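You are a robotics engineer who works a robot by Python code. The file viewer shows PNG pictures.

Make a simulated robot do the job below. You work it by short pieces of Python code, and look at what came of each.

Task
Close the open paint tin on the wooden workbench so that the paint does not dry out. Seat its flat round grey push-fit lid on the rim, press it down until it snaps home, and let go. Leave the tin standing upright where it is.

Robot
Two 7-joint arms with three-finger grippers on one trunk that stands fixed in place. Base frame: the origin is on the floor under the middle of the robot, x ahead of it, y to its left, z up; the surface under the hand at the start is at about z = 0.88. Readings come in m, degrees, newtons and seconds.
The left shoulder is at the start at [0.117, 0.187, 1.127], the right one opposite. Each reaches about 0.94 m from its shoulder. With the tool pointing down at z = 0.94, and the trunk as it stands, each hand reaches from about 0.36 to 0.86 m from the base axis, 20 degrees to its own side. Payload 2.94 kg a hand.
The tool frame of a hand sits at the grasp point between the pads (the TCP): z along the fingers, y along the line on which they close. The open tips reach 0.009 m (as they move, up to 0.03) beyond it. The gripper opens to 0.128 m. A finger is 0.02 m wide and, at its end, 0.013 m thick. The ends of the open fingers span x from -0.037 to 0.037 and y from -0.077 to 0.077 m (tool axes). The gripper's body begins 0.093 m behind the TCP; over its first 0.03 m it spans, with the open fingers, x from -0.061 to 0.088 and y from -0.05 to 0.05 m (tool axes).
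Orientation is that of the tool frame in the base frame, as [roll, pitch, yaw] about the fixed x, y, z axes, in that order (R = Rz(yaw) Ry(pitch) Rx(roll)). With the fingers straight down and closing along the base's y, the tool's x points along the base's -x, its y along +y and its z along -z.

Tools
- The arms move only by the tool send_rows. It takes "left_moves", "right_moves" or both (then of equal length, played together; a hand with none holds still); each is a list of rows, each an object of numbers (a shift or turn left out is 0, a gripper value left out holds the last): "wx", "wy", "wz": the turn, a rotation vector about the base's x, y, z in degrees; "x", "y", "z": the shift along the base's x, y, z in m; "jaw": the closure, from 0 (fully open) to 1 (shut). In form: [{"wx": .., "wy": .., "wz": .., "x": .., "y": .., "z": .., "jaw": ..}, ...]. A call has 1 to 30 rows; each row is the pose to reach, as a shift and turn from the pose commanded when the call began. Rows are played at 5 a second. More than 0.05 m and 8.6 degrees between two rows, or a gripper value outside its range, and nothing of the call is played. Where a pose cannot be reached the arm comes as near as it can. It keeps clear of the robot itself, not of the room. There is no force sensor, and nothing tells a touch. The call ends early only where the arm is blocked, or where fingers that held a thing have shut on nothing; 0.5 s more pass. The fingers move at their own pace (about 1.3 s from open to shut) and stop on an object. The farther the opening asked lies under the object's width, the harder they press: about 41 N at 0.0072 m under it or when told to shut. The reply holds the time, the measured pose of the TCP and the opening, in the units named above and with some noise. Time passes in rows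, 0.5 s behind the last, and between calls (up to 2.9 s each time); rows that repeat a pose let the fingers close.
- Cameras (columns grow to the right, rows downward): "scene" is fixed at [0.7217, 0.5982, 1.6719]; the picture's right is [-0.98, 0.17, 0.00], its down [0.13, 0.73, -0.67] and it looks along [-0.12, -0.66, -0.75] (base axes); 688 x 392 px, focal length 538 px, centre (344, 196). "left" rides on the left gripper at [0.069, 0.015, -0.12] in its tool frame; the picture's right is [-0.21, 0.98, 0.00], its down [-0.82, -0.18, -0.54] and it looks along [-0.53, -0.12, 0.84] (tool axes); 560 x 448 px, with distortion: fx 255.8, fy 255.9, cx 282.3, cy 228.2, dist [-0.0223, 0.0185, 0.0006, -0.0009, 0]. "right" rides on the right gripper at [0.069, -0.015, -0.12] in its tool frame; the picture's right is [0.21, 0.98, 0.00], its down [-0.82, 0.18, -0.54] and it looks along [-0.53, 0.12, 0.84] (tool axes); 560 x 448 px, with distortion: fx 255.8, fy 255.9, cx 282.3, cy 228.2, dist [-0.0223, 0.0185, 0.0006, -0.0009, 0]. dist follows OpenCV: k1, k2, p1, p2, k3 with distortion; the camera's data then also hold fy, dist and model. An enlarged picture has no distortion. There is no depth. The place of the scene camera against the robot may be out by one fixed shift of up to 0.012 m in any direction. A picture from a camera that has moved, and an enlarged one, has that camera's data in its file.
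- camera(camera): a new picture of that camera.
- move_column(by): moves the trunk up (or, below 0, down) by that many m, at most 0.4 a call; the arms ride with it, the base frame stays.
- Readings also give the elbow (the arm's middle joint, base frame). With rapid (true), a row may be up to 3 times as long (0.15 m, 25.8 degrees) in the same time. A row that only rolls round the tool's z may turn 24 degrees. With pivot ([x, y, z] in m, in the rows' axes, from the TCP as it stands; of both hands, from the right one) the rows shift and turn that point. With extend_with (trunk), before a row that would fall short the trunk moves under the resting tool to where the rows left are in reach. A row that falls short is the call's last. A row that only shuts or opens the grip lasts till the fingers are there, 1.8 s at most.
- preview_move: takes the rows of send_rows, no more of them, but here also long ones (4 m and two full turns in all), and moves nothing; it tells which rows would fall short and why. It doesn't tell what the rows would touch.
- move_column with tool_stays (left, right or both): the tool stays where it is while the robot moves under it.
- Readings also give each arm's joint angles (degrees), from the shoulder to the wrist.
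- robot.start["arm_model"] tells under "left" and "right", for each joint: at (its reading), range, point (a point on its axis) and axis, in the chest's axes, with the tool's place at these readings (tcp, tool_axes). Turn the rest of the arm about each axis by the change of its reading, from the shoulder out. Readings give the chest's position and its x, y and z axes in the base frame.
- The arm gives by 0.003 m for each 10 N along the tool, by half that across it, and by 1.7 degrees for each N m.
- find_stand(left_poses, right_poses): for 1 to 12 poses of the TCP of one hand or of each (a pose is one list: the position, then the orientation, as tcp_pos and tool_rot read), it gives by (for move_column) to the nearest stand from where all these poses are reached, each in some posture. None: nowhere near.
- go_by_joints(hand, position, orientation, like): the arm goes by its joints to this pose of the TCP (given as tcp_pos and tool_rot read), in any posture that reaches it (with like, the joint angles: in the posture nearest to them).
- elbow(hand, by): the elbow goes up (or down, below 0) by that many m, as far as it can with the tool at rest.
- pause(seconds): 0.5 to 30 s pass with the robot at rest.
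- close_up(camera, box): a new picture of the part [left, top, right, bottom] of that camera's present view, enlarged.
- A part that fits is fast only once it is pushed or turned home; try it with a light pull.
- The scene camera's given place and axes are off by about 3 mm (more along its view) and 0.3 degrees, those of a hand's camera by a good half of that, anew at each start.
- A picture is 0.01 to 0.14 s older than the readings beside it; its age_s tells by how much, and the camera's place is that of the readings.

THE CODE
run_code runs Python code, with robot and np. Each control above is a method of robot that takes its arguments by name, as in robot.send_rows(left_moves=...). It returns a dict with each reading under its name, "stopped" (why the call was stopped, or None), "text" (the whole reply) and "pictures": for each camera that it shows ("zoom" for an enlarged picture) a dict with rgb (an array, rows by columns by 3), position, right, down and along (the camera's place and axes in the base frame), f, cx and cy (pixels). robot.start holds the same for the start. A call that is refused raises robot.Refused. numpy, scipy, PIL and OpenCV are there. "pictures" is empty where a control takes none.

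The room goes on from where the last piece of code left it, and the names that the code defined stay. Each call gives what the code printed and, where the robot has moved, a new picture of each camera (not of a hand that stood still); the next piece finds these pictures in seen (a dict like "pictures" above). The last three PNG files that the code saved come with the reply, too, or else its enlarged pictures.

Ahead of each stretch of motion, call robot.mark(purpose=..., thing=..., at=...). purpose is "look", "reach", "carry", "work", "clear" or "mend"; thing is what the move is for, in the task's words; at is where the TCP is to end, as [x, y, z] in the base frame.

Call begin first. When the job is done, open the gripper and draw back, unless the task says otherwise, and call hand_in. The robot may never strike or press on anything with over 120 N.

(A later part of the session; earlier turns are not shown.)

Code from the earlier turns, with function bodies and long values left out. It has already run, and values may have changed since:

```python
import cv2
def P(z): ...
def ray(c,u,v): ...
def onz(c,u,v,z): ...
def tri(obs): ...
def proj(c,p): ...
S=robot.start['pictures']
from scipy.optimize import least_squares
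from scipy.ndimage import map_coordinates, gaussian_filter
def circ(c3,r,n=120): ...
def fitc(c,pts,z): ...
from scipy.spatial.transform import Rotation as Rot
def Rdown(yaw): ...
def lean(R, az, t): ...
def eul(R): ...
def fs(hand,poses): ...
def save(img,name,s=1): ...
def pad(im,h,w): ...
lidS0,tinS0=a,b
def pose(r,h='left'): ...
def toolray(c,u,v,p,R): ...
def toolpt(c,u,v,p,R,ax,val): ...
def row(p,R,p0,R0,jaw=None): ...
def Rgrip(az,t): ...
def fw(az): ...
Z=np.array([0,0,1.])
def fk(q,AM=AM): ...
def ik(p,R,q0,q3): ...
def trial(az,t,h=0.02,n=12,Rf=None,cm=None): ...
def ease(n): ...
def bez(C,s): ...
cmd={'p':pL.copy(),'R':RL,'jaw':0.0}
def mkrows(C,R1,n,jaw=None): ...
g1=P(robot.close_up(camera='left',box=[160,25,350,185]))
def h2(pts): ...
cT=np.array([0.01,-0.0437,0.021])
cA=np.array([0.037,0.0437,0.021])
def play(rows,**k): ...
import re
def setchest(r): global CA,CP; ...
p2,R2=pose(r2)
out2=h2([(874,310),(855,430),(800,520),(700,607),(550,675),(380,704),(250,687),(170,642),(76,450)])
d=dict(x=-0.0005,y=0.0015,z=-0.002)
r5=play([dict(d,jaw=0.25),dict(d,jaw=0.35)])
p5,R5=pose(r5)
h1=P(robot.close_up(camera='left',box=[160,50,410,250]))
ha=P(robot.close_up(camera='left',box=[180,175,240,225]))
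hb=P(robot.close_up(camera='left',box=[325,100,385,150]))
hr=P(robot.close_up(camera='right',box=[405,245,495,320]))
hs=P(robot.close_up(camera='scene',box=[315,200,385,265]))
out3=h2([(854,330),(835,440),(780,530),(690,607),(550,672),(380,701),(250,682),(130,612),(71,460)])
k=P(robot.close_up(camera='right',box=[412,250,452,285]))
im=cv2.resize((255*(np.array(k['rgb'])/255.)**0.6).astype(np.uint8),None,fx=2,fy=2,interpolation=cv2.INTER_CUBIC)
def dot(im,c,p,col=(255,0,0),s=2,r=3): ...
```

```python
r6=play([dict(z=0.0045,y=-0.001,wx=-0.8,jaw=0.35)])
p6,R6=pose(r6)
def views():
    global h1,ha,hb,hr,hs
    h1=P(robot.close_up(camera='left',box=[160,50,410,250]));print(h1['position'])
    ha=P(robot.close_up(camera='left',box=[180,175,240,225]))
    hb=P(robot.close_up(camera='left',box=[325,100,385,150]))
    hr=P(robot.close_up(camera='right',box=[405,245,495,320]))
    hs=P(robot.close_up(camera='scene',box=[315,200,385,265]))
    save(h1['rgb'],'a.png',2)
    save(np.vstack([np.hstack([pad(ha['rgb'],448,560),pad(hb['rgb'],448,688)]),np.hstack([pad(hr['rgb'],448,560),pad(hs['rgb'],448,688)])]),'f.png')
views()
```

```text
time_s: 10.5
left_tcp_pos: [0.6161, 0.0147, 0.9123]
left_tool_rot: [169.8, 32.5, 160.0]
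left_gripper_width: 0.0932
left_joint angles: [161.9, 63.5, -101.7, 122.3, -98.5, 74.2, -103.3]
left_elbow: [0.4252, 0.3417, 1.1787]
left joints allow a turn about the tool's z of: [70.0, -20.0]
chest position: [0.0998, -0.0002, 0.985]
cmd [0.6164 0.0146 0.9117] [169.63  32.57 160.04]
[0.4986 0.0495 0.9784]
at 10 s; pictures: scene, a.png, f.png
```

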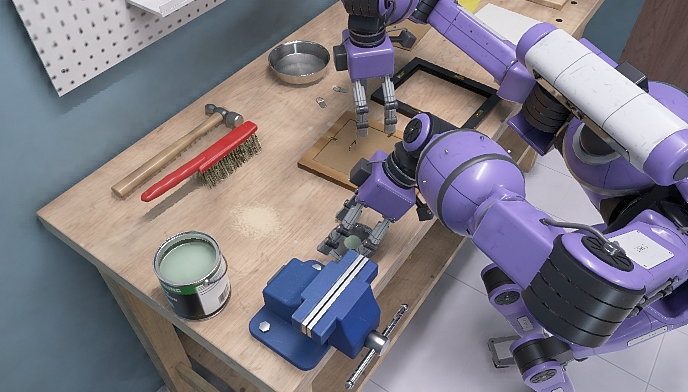

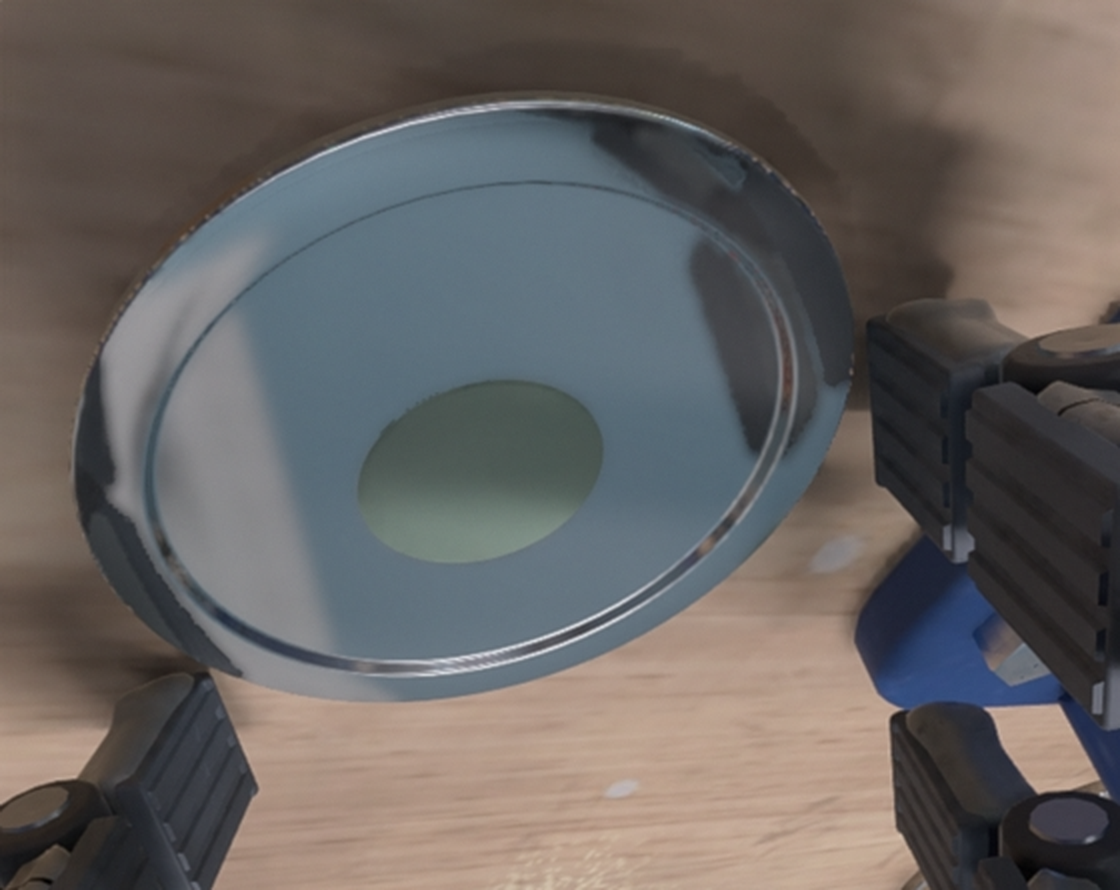

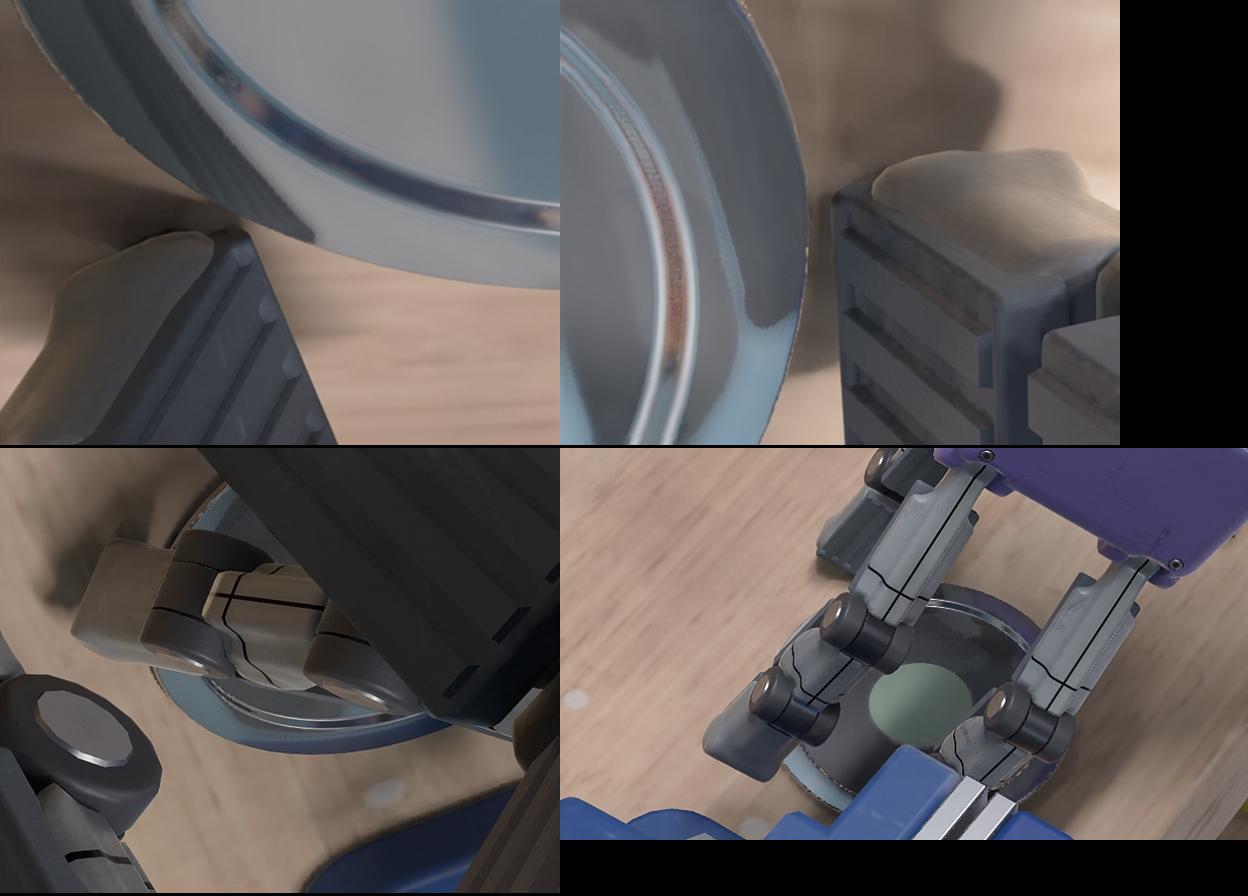

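```python
lid_w=np.array([0.5997+0.0026,0.0197+0.0009,0.884])   # top centre, left camera frame
lid_t=R6.inv().apply(lid_w-p6);Rhold=cmd['R'];print(lid_t)
h_grip=h1;p_grip=cmd['p'].copy()
Rt=Rot.from_rotvec([0,0,np.radians(6)])*Rhold
pt=np.array([0.876,0.081,0.991])-Rt.apply(lid_t)
robot.mark(purpose='carry',thing='lid',at=[float(x) for x in pt])
rows=mkrows([cmd['p']+[0,0,0.03],cmd['p']+[0.012,-0.004,0.045]],Rhold,5)
print(robot.preview_move(left_moves=rows)['text'])
r7=play(rows);views()
```

```text
[ 0.02784437 -0.00198952  0.01571219]
every row is in reach
time_s: 11.8
left_tcp_pos: [0.6293, 0.0102, 0.9575]
left_tool_rot: [169.7, 32.5, 160.0]
left_gripper_width: 0.0932
left_joint angles: [161.8, 63.5, -95.6, 116.9, -94.2, 78.9, -109.4]
left_elbow: [0.4198, 0.3425, 1.1813]
left joints allow a turn about the tool's z of: [60.0, -50.0]
chest position: [0.1025, 0.0011, 0.9822]
cmd [0.6284 0.0106 0.9567] [169.63  32.57 160.04]
[0.5103 0.0444 1.0229]
at 12 s; pictures: scene, left, a.png, f.png
```

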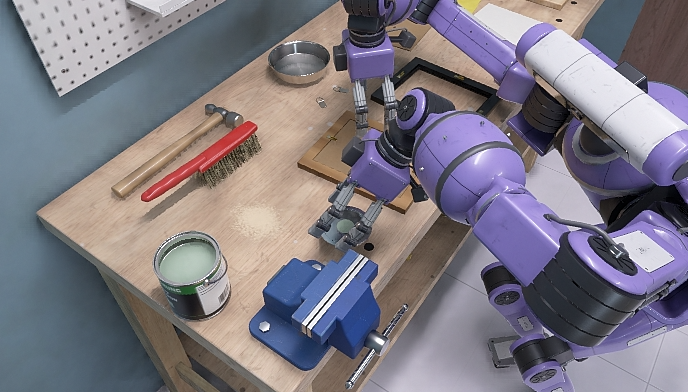

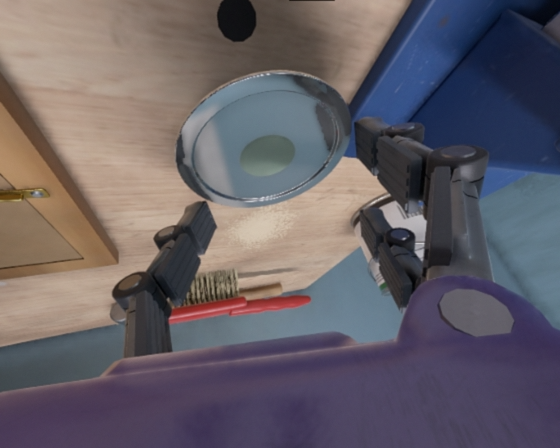

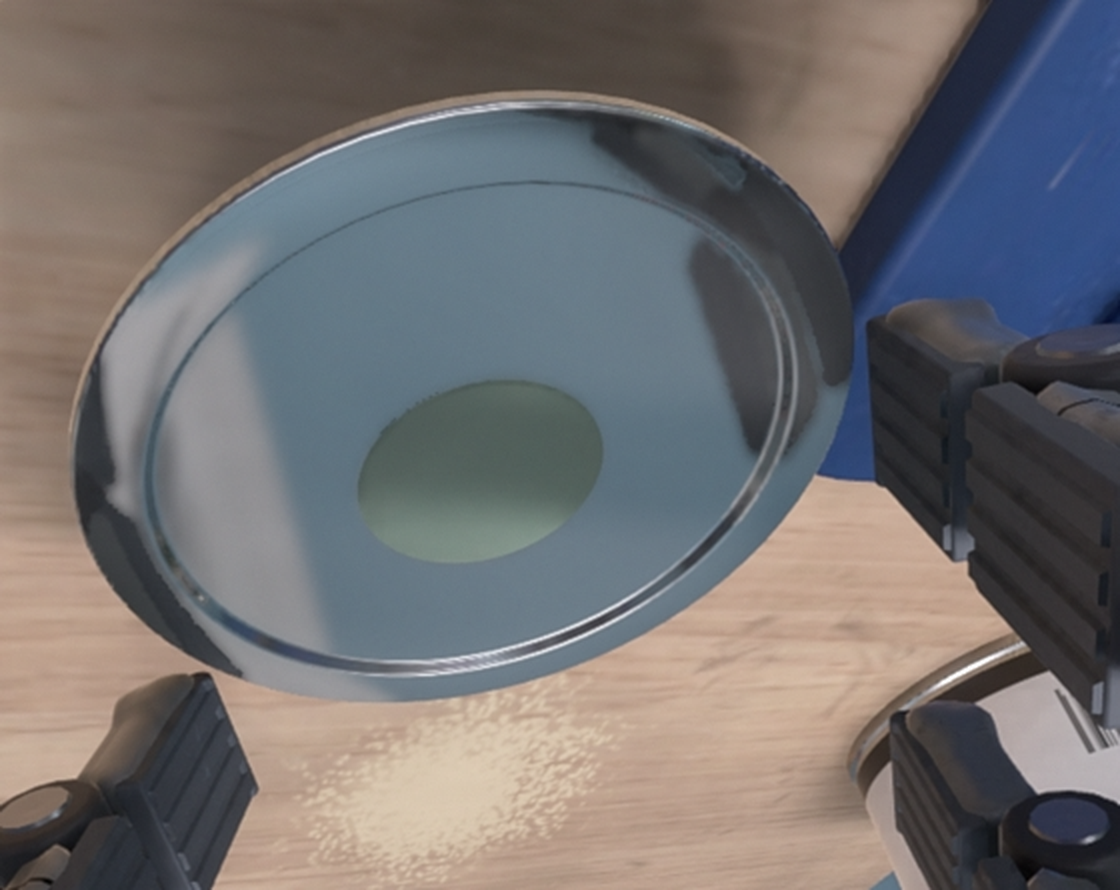

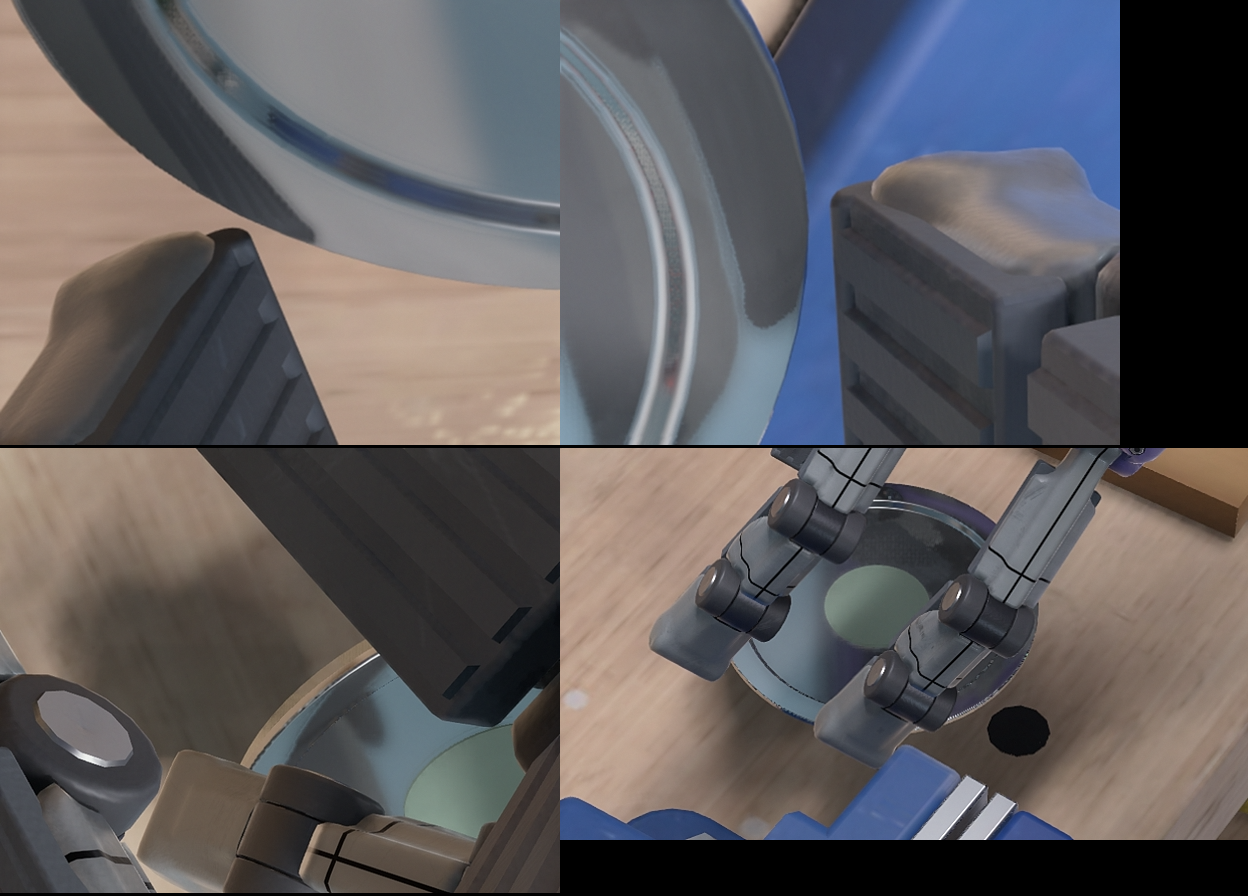

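```python
pw=np.array([0.785,0.055,1.022])-Rt.apply(lid_t)
rows=mkrows([cmd['p']+[0.04,-0.002,0.08],pw],Rt,8)
pv=robot.preview_move(left_moves=rows)['text'];print(pv)
if pv.startswith('every'):
    r8=play(rows);p8,R8=pose(r8);setchest(r8)
    t1=P(robot.close_up(camera='left',box=[170,90,400,274]));print(t1['position'])
    ts=P(robot.close_up(camera='scene',box=[140,180,320,330]))
    save(t1['rgb'],'a.png',2);save(ts['rgb'],'b.png',2)
    tr=robot.camera(camera='right')['pictures']['right'];save(tr['rgb'],'c.png')
    qn=np.array(r8['left_joint angles'])
    for tgt in (pw,pt):
        for q3 in (-140,-120,-100,-80):
            q,c=ik(tgt,Rt,qn,q3);print(q.round(0),fk(q)[2][3].round(3))
```

```text
every row is in reach
time_s: 13.3
left_tcp_pos: [0.6875, 0.0174, 1.0186]
left_tool_rot: [169.9, 32.0, 162.9]
left_gripper_width: 0.0932
left_joint angles: [160.8, 60.8, -91.1, 100.7, -91.1, 83.8, -120.8]
left_elbow: [0.4283, 0.3245, 1.1849]
left joints allow a turn about the tool's z of: [50.0, -190.0]
chest position: [0.1005, -0.0008, 0.9856]
stopped in row 6 (left hand): the arm was blocked (arm near the robot's body); the commanded pose is now the measured one
cmd [0.6875 0.0174 1.0186] [169.9  32.  162.9]
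[0.5677 0.048  1.0854]
[ 170.   49. -116.   69.  -73.   72. -143.] [0.426 0.254 1.224]
[ 170.   52. -114.   74.  -77.   71. -139.] [0.423 0.268 1.224]
[ 163.   54. -100.   75.  -87.   78. -138.] [0.44  0.284 1.193]
[ 151.   54.  -80.   75.  -99.   88. -138.] [0.465 0.29  1.145]
[ 169.   38. -140.   50.  -49.   57. -160.] [0.445 0.191 1.21 ]
[ 162.   43. -120.   51.  -69.   65. -155.] [0.459 0.22  1.185]
[ 155.   46. -100.   51.  -85.   73. -153.] [0.474 0.237 1.153]
[ 147.   46.  -80.   51. -101.   81. -154.] [0.488 0.243 1.117]
at 13 s; pictures: scene, left, a.png, b.png, c.png
```

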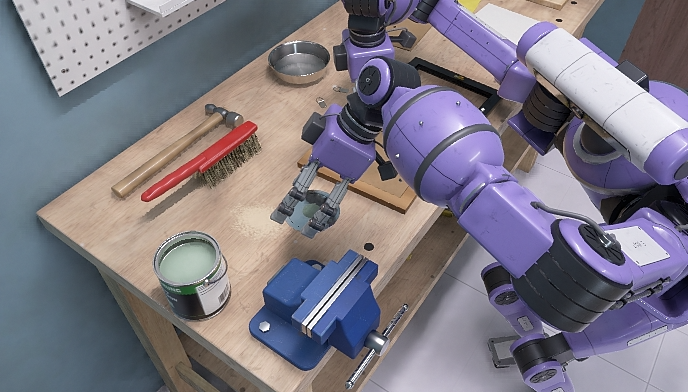

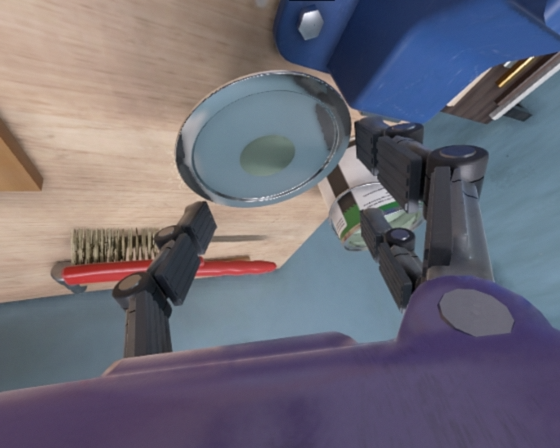

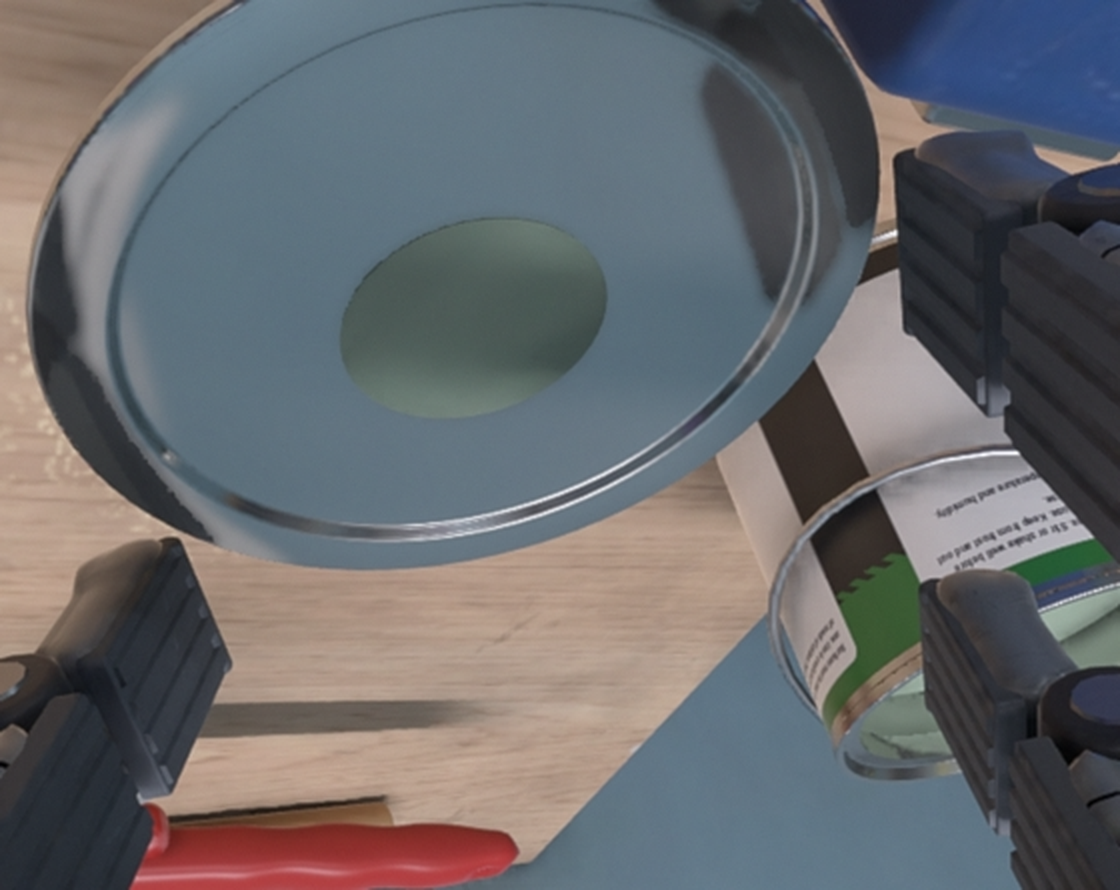

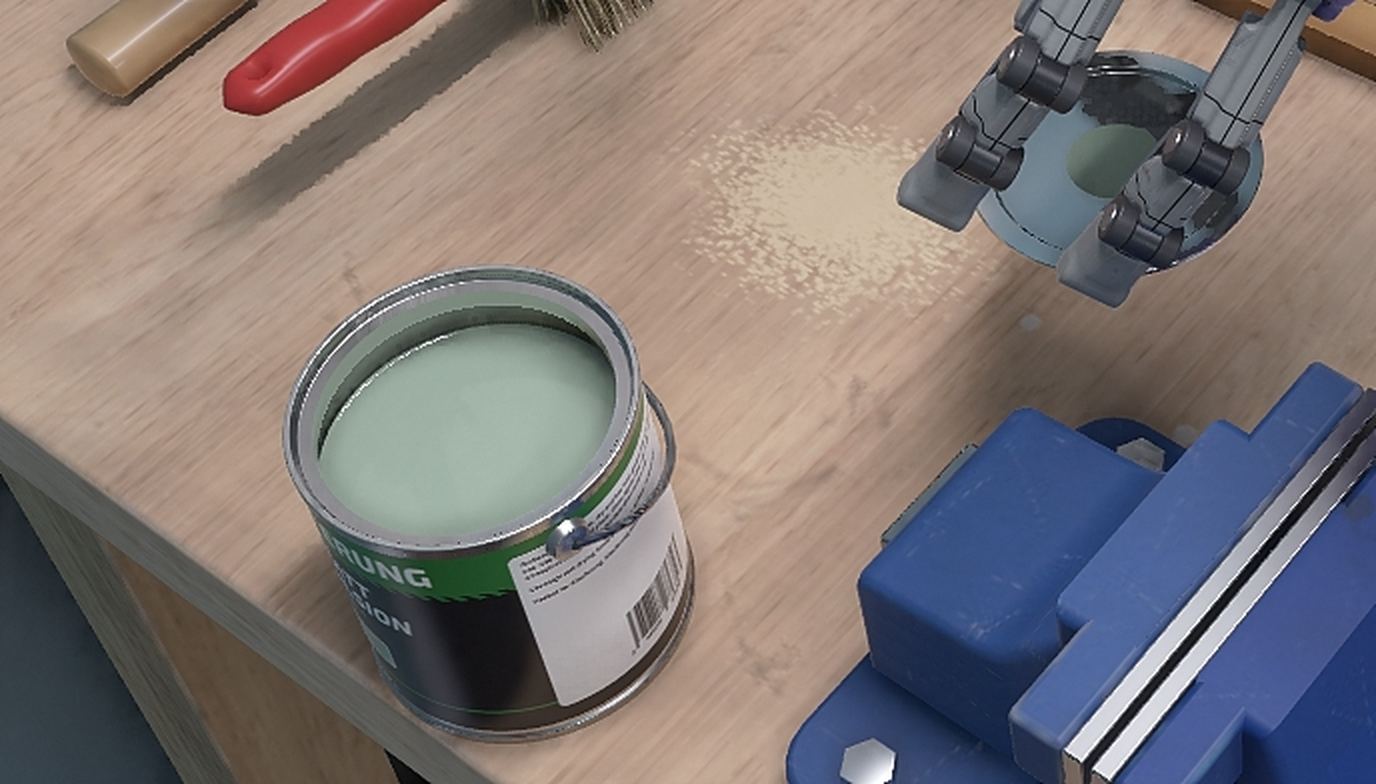

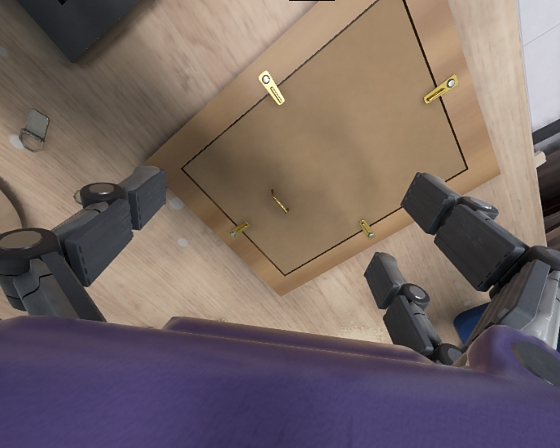

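```python
s=P(robot.close_up(camera='scene',box=[500,10,688,300]))
sc=S['scene']
def fn(v):
    return np.r_[proj(sc,[v[0],v[1],v[2]])[0]-[672,160],proj(sc,[v[0],-v[1],v[2]])[0]-[537,45]]
hh=least_squares(fn,[0.2,0.15,1.1]);print('head',hh.x,hh.fun)
ptsL=fk(qn)[2];print(ptsL.round(3))
s2=P(robot.close_up(camera='scene',box=[590,140,688,280]))
im=cv2.resize((255*(np.array(s2['rgb'])/255.)**0.7).astype(np.uint8),None,fx=2,fy=2,interpolation=cv2.INTER_CUBIC)
dot(im,s2,ptsL,r=5);save(im,'a.png');save(s['rgb'],'b.png',2)
for n in (4,6,8,12,16):
    print(n,robot.preview_move(left_moves=mkrows([pw,pt+0.022*Z],Rt,n))['text'])
for i,rw in enumerate(rows):
    pp=np.array([0.6284,0.0106,0.9567])+[rw[a] for a in 'xyz']
    print(i+1,pp.round(3),ik(pp,cmd['R'],qn,-91)[0].round(0))
```

```text
head [0.21403911 0.17074152 1.15627765] [-11.4356865    9.12565106  14.9758851  -11.9507219 ]
[[0.116 0.125 0.973]
 [0.147 0.185 0.999]
 [0.228 0.235 1.053]
 [0.429 0.324 1.184]
 [0.487 0.231 1.206]
 [0.556 0.013 1.218]
 [0.587 0.014 1.172]]
4 left hand would fall short: row 4 (row 4: the arm would meet the robot's body; short by 0.008 m and 0.0 degrees; the last pose is in reach with the trunk moved by -0.05 m; with extend_with the robot looks for a place from which the rows are in reach)
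6 every row is in reach
8 left hand would fall short: row 8 (row 8: the arm would meet the robot's body; short by 0.008 m and 0.0 degrees; the last pose is in reach with the trunk moved by -0.05 m; with extend_with the robot looks for a place from which the rows are in reach)
12 every row is in reach
16 every row is in reach
1 [0.632 0.011 0.963] [ 158.   63.  -91.  115.  -95.   83. -108.]
2 [0.643 0.011 0.98 ] [ 159.   62.  -91.  112.  -93.   84. -111.]
3 [0.663 0.014 1.001] [ 160.   62.  -91.  107.  -92.   84. -116.]
4 [0.691 0.02  1.02 ] [ 161.   61.  -91.  100.  -91.   84. -122.]
5 [0.726 0.028 1.035] [ 160.   60.  -91.   92.  -91.   83. -128.]
6 [0.761 0.039 1.044] [ 159.   58.  -91.   84.  -91.   82. -134.]
7 [0.788 0.047 1.049] [ 158.   56.  -91.   78.  -91.   82. -139.]
8 [0.799 0.051 1.05 ] [ 157.   55.  -91.   75.  -91.   81. -141.]
at 13 s; pictures: scene, a.png, b.png
```

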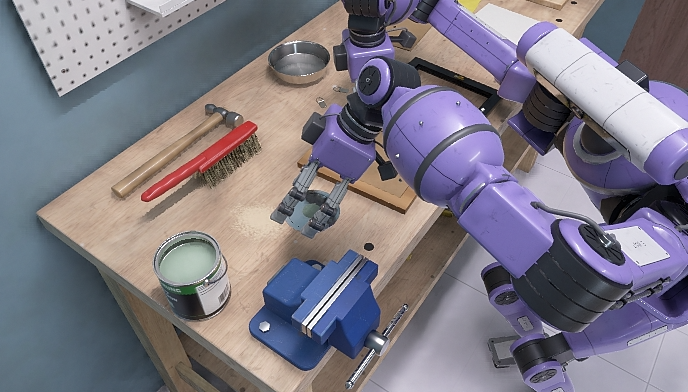

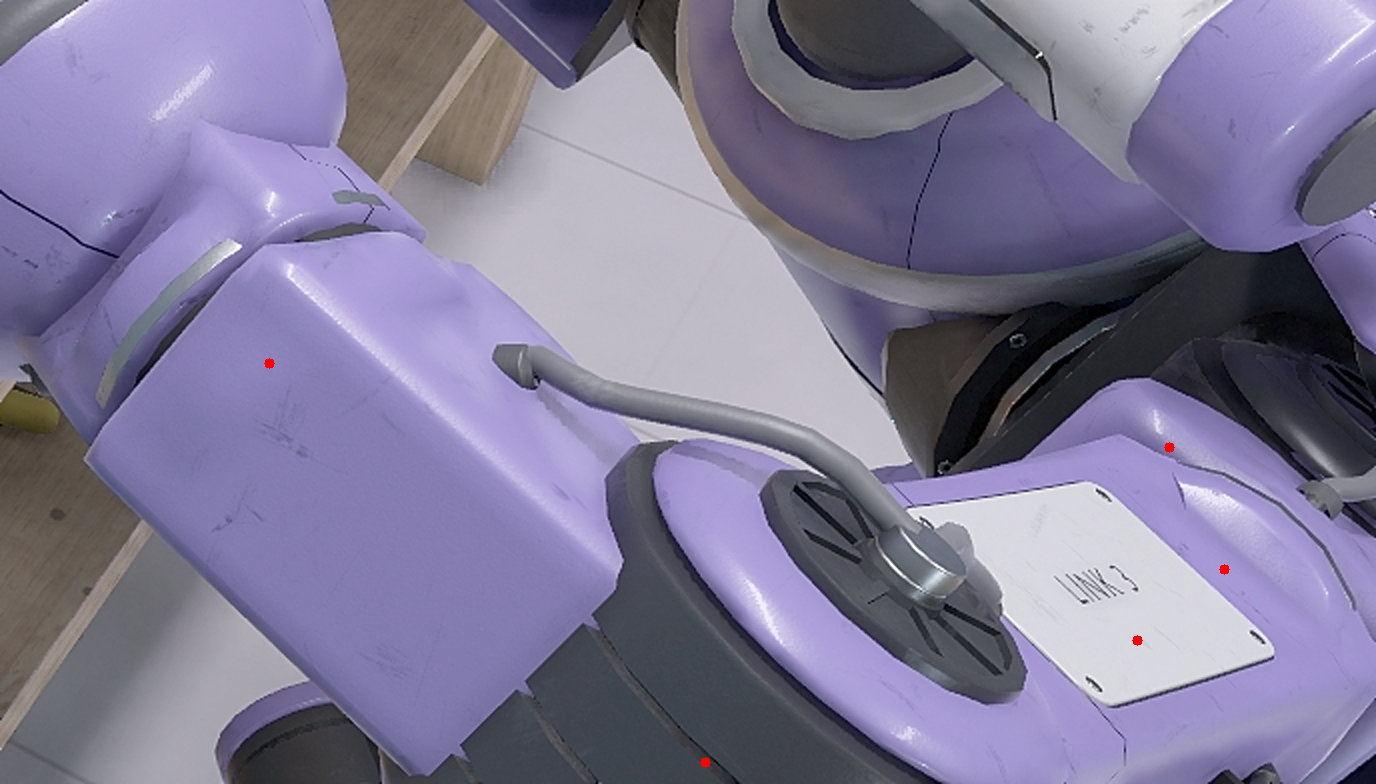

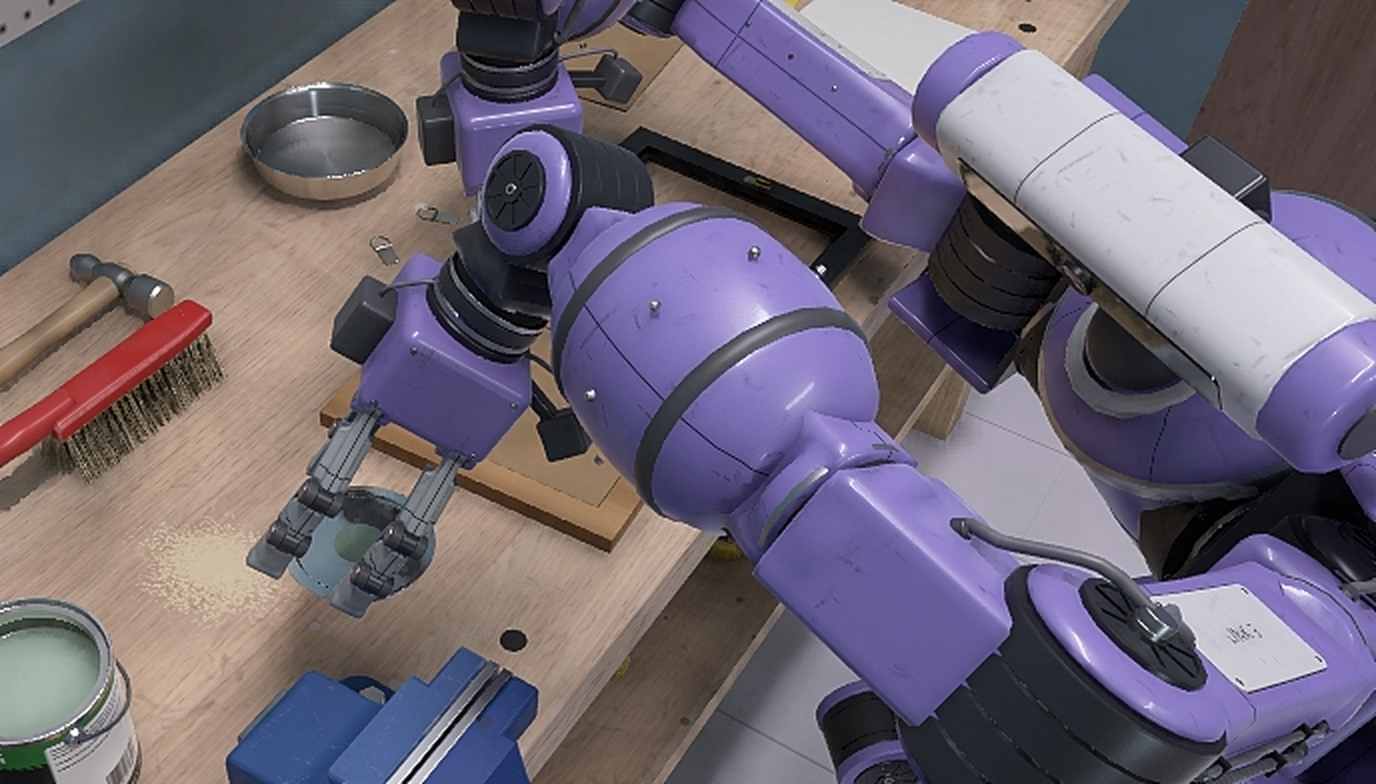

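```python
for d in ([0.1,0,0.3],[0.1,-0.25,0.1],[0.12,-0.2,0.03],[0.0,0.0,0.35],[0.1,0.03,-0.25],[0.2,0.06,0.0]):
    d=np.array(d);rows=[dict(zip('xyz',map(float,d*s))) for s in np.arange(1,31)/30]
    tx=robot.preview_move(left_moves=rows)['text'];print(d,tx[:330])
    m=re.search(r'row (\d+)',tx)
    if m:
        k=int(m.group(1))
        for q3 in (-146,-120,-90,-60):
            q,c=ik(cmd['p']+d*k/30,cmd['R'],qn,q3);print('   ',q.round(0),round(c,5))
```

```text
[0.1 0.  0.3] left hand would fall short: row 26, 27, 28, 29, 30 (row 26: joint 1, 7 at its end (1 is at the shoulder); short by 0.009 m and 0.0 degrees; the last pose is in reach with the trunk moved by 0.1 m; with extend_with the robot looks for a place from which the rows are in reach)
    [ 170.   43.  -81.   46.  -92.   92. -157.] 0.23363
    [ 170.   41.  -79.   43.  -94.   94. -159.] 0.09685
    [ 170.   37.  -76.   36.  -97.   98. -162.] 0.01549
    [ 170.   28.  -60.   18. -115.  103. -172.] 0.00059
[ 0.1  -0.25  0.1 ] left hand would fall short: row 27, 28, 29, 30 (row 27: the arm is stretched; short by 0.01 m and 0.0 degrees; no clear posture reaches the last pose from here; with extend_with the robot looks for a place from which the rows are in reach)
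    [ 168.    2. -146.   10.  -29.   83. -158.] 0.00024
    [ 167.    4. -120.   10.  -56.   85. -156.] 0.00024
    [ 164.    5.  -90.   10.  -86.   87. -155.] 0.00024
    [ 162.    4.  -60.   10. -117.   90. -156.] 0.00024
[ 0.12 -0.2   0.03] every row is in reach
[0.   0.   0.35] left hand would fall short: row 25, 26, 27, 28, 29, 30 (row 25: joint 1, 6 at its end (1 is at the shoulder); short by 0.01 m and 0.0 degrees; the last pose is in reach with the trunk moved by 0.15 m; with extend_with the robot looks for a place from which the rows are in reach)
    [ 170.   49.  -69.   64.  -97.  103. -147.] 0.32939
    [ 170.   47.  -67.   61.  -98.  106. -148.] 0.15961
    [ 170.   44.  -64.   55. -101.  110. -150.] 0.0411
    [ 170.   39.  -58.   46. -108.  115. -156.] 0.00051
[ 0.1   0.03 -0.25] every row is in reach
[0.2  0.06 0.  ] every row is in reach
at 13 s; pictures: scene
```

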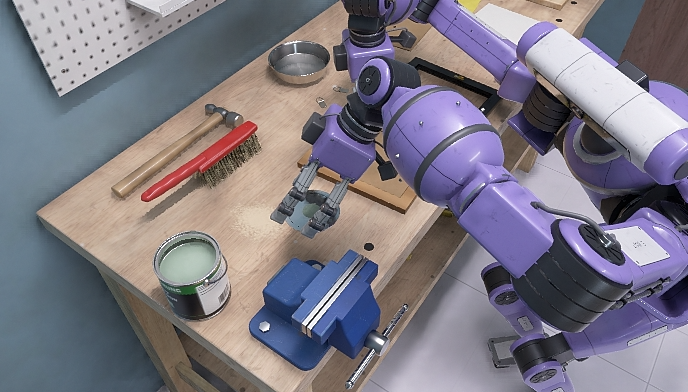

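```python
r9=robot.elbow(hand='left',by=0.03);print(r9['left_tcp_pos'],r9['left_joint angles'],r9['left_elbow'],r9['stopped'])
hov=pt+0.024*Z
rows=mkrows([cmd['p']+[0.05,0.015,0.04],hov],Rt,16)
pv=robot.preview_move(left_moves=rows)['text'];print(pv)
print([(cmd['p']+[rw[a] for a in 'xyz']+Rt.apply(lid_t)).round(3).tolist() for rw in rows])
if pv.startswith('every'):
    r10=play(rows);p10,R10=pose(r10);setchest(r10)
    t1=P(robot.close_up(camera='left',box=[140,20,400,228]));print(t1['position'])
    ts=P(robot.close_up(camera='scene',box=[130,200,250,310]))
    save(t1['rgb'],'a.png',2);save(ts['rgb'],'b.png',2)
```

```text
[0.6889, 0.0176, 1.0188] [168.4, 60.1, -101.8, 100.6, -86.6, 77.4, -120.9] [0.4104, 0.3203, 1.2098] None
left hand would fall short: row 13, 15 (row 13: the arm would meet the robot's body; short by 0.009 m and 0.0 degrees; the last pose is in reach with the trunk moved by -0.1 m; with extend_with the robot looks for a place from which the rows are in reach)
[[0.674, 0.022, 0.991], [0.678, 0.023, 0.994], [0.683, 0.025, 0.997], [0.691, 0.027, 1.001], [0.702, 0.03, 1.006], [0.715, 0.034, 1.01], [0.731, 0.039, 1.014], [0.749, 0.044, 1.016], [0.769, 0.05, 1.018], [0.79, 0.056, 1.019], [0.811, 0.062, 1.019], [0.831, 0.068, 1.018], [0.849, 0.073, 1.017], [0.863, 0.077, 1.016], [0.873, 0.08, 1.015], [0.876, 0.081, 1.015]]
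at 14 s; pictures: scene
```

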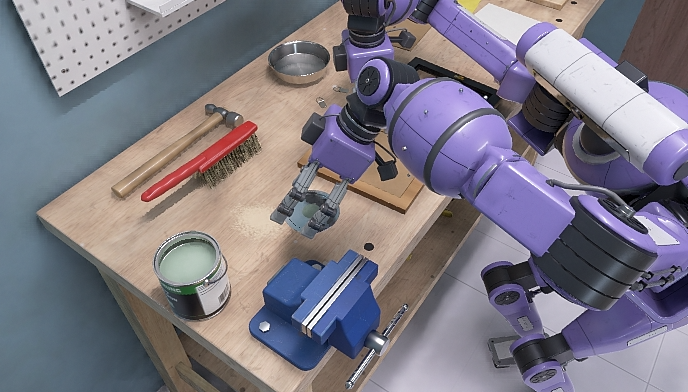

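```python
setchest(r9);qn=np.array(r9['left_joint angles'])
print(fk(qn)[0],eul(fk(qn)[1]),r9['left_tcp_pos'],r9['left_tool_rot'])
Rt=Rot.from_rotvec([0,0,np.radians(10)])*Rhold
pt=np.array([0.876,0.081,0.991])-Rt.apply(lid_t);hov=pt+0.028*Z
qh,c=ik(hov,Rt,qn,-122);print(qh.round(1),c)
up_t=Rhold.inv().apply(Z)
for s in np.linspace(0,1,11):
    p,R,_=fk(qn+s*(qh-qn));print(round(s,1),(p+R.apply(lid_t)).round(3),np.degrees(np.arccos(R.apply(up_t)[2])).round(1))
```

```text
[0.68755919 0.01743565 1.01834712] [169.84775641418508, 32.045432648010554, 163.0533806346692] [0.6889, 0.0176, 1.0188] [169.8, 32.0, 163.1]
[ 163.8   39.6 -122.    43.9  -65.7   68.8 -155.1] 2.333433342804095e-21
0.0 [0.673 0.023 0.99 ] 0.6
0.1 [0.695 0.025 0.987] 2.2
0.2 [0.716 0.029 0.985] 3.5
0.3 [0.738 0.033 0.984] 4.5
0.4 [0.759 0.039 0.984] 5.0
0.5 [0.78  0.045 0.985] 5.2
0.6 [0.801 0.051 0.988] 4.9
0.7 [0.821 0.059 0.993] 4.3
0.8 [0.84  0.066 0.999] 3.2
0.9 [0.859 0.074 1.008] 1.8
code35:8: RuntimeWarning: invalid value encountered in arccos
  p,R,_=fk(qn+s*(qh-qn));print(round(s,1),(p+R.apply(lid_t)).round(3),np.degrees(np.arccos(R.apply(up_t)[2])).round(1))
1.0 [0.876 0.081 1.019] nan
at 14 s; pictures: none, as the robot has not moved
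```

```python
pw=np.array([0.785,0.055,1.024])-Rt.apply(lid_t)
rows=mkrows([cmd['p']+[0.04,0.012,0.03],pw],Rt,9)
pv=robot.preview_move(left_moves=rows)['text'];print(pv)
if pv.startswith('every'):
    r10=play(rows);p10,R10=pose(r10);setchest(r10)
    t1=P(robot.close_up(camera='left',box=[200,120,400,280]));print(t1['position'])
    ts=P(robot.close_up(camera='scene',box=[140,180,320,330]))
    save(t1['rgb'],'a.png',2);save(ts['rgb'],'b.png',2)
    qn=np.array(r10['left_joint angles'])
    qh,c=ik(hov,Rt,qn,-128);print(qh.round(1),c)
    for s in np.linspace(0,1,11):
        p,R,_=fk(qn+s*(qh-qn));print(round(s,1),(p+R.apply(lid_t)).round(3),np.degrees(np.arccos(min(1,R.apply(up_t)[2]))).round(1))
```

```text
every row is in reach
time_s: 15.2
left_tcp_pos: [0.7155, 0.0247, 1.0342]
left_tool_rot: [170.0, 31.7, 164.9]
left_gripper_width: 0.0829
left_joint angles: [166.9, 58.6, -100.6, 93.6, -86.2, 79.1, -124.8]
left_elbow: [0.4173, 0.31, 1.2111]
left joints allow a turn about the tool's z of: [40.0, -290.0]
chest position: [0.1001, 0.0, 0.9856]
stopped in row 4 (left hand): the held thing left the tool; the commanded pose is now the measured one
cmd [0.7155 0.0247 1.0342] [170.   31.7 164.9]
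[0.5956 0.0516 1.1016]
[ 165.4   38.4 -128.    43.9  -60.1   66.7 -156.2] 1.7618674213364022e-19
0.0 [0.7   0.03  1.006] 0.9
0.1 [0.717 0.033 0.998] 2.9
0.2 [0.735 0.037 0.992] 4.5
0.3 [0.752 0.041 0.988] 5.6
0.4 [0.77  0.046 0.985] 6.3
0.5 [0.788 0.051 0.984] 6.4
0.6 [0.806 0.057 0.986] 6.1
0.7 [0.824 0.063 0.99 ] 5.3
0.8 [0.842 0.07  0.997] 4.0
0.9 [0.859 0.076 1.006] 2.2
1.0 [0.876 0.081 1.019] 0.0
at 15 s; pictures: scene, left, a.png, b.png
```

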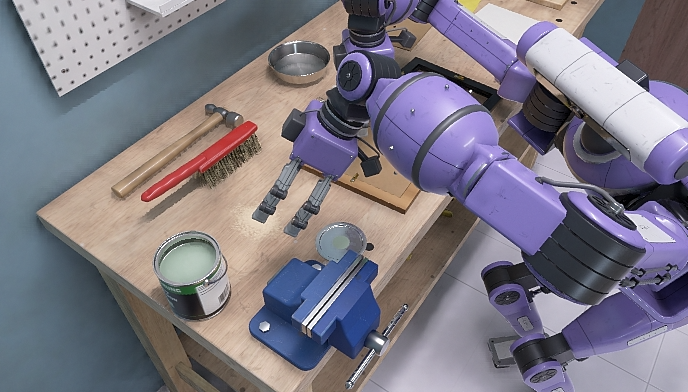

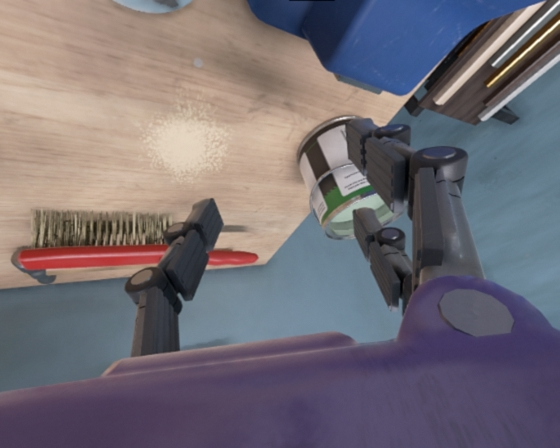

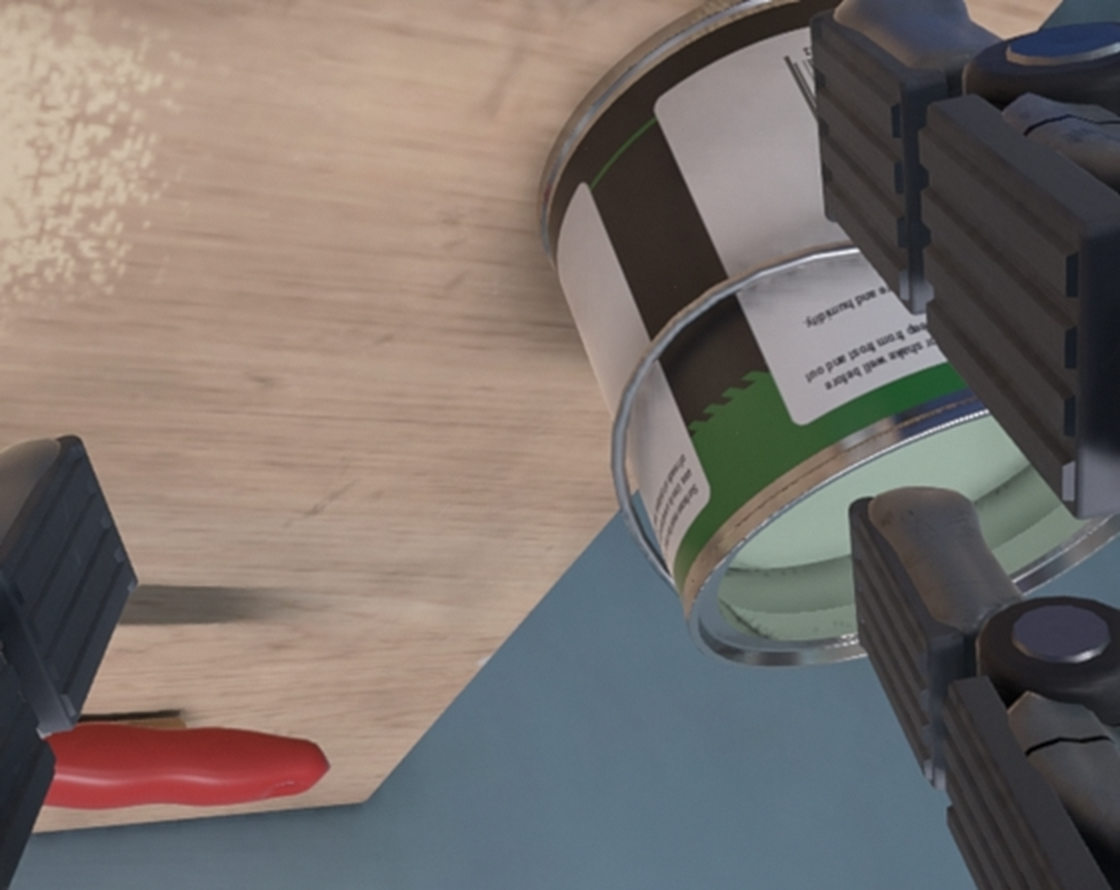

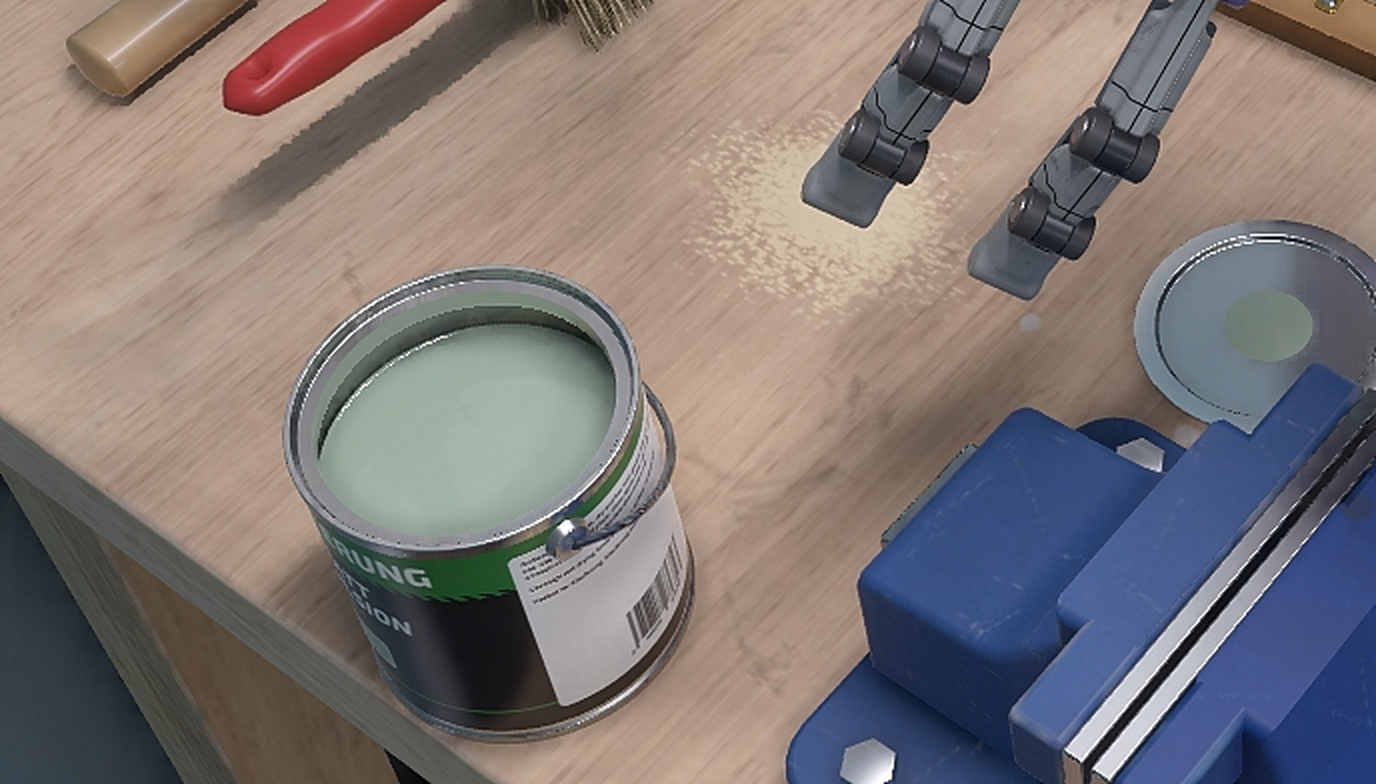

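```python
import os,glob
print(sorted(os.listdir('.')))
rimview=t1
def greenfit(c):
    im=np.array(c['rgb'] if isinstance(c,dict) else c).astype(float)
    m=(gaussian_filter(im[...,1]-im[...,2],1)>0)&(gaussian_filter(im[...,1]-im[...,0],1)>6)
    n,lab,st,ce=cv2.connectedComponentsWithStats(m.astype(np.uint8));i=1+np.argmax(st[1:,4])
    return ce[i].round(2),st[i]
print(greenfit(h_grip),greenfit(h1))
a=P(robot.close_up(camera='scene',box=[305,212,380,275]));lidS1=a
b=P(robot.close_up(camera='right',box=[395,245,500,330]));lidR1=b
c=P(robot.close_up(camera='left',box=[100,0,210,88]));lidL1=c
save(a['rgb'],'a.png',2);save(b['rgb'],'b.png',2);save(c['rgb'],'c.png')
```

```text
['.link', '.mark', '.new', '.shown', 'a.png', 'b.png', 'c.png', 'f.png', 'now.json', 'pics', 'printed.txt']
(array([239.59, 235.55]), array([ 179,  191,  122,   90, 8426], dtype=int32)) (array([239.64, 235.51]), array([ 180,  190,  121,   91, 8412], dtype=int32))
at 15 s; pictures: a.png, b.png, c.png
```

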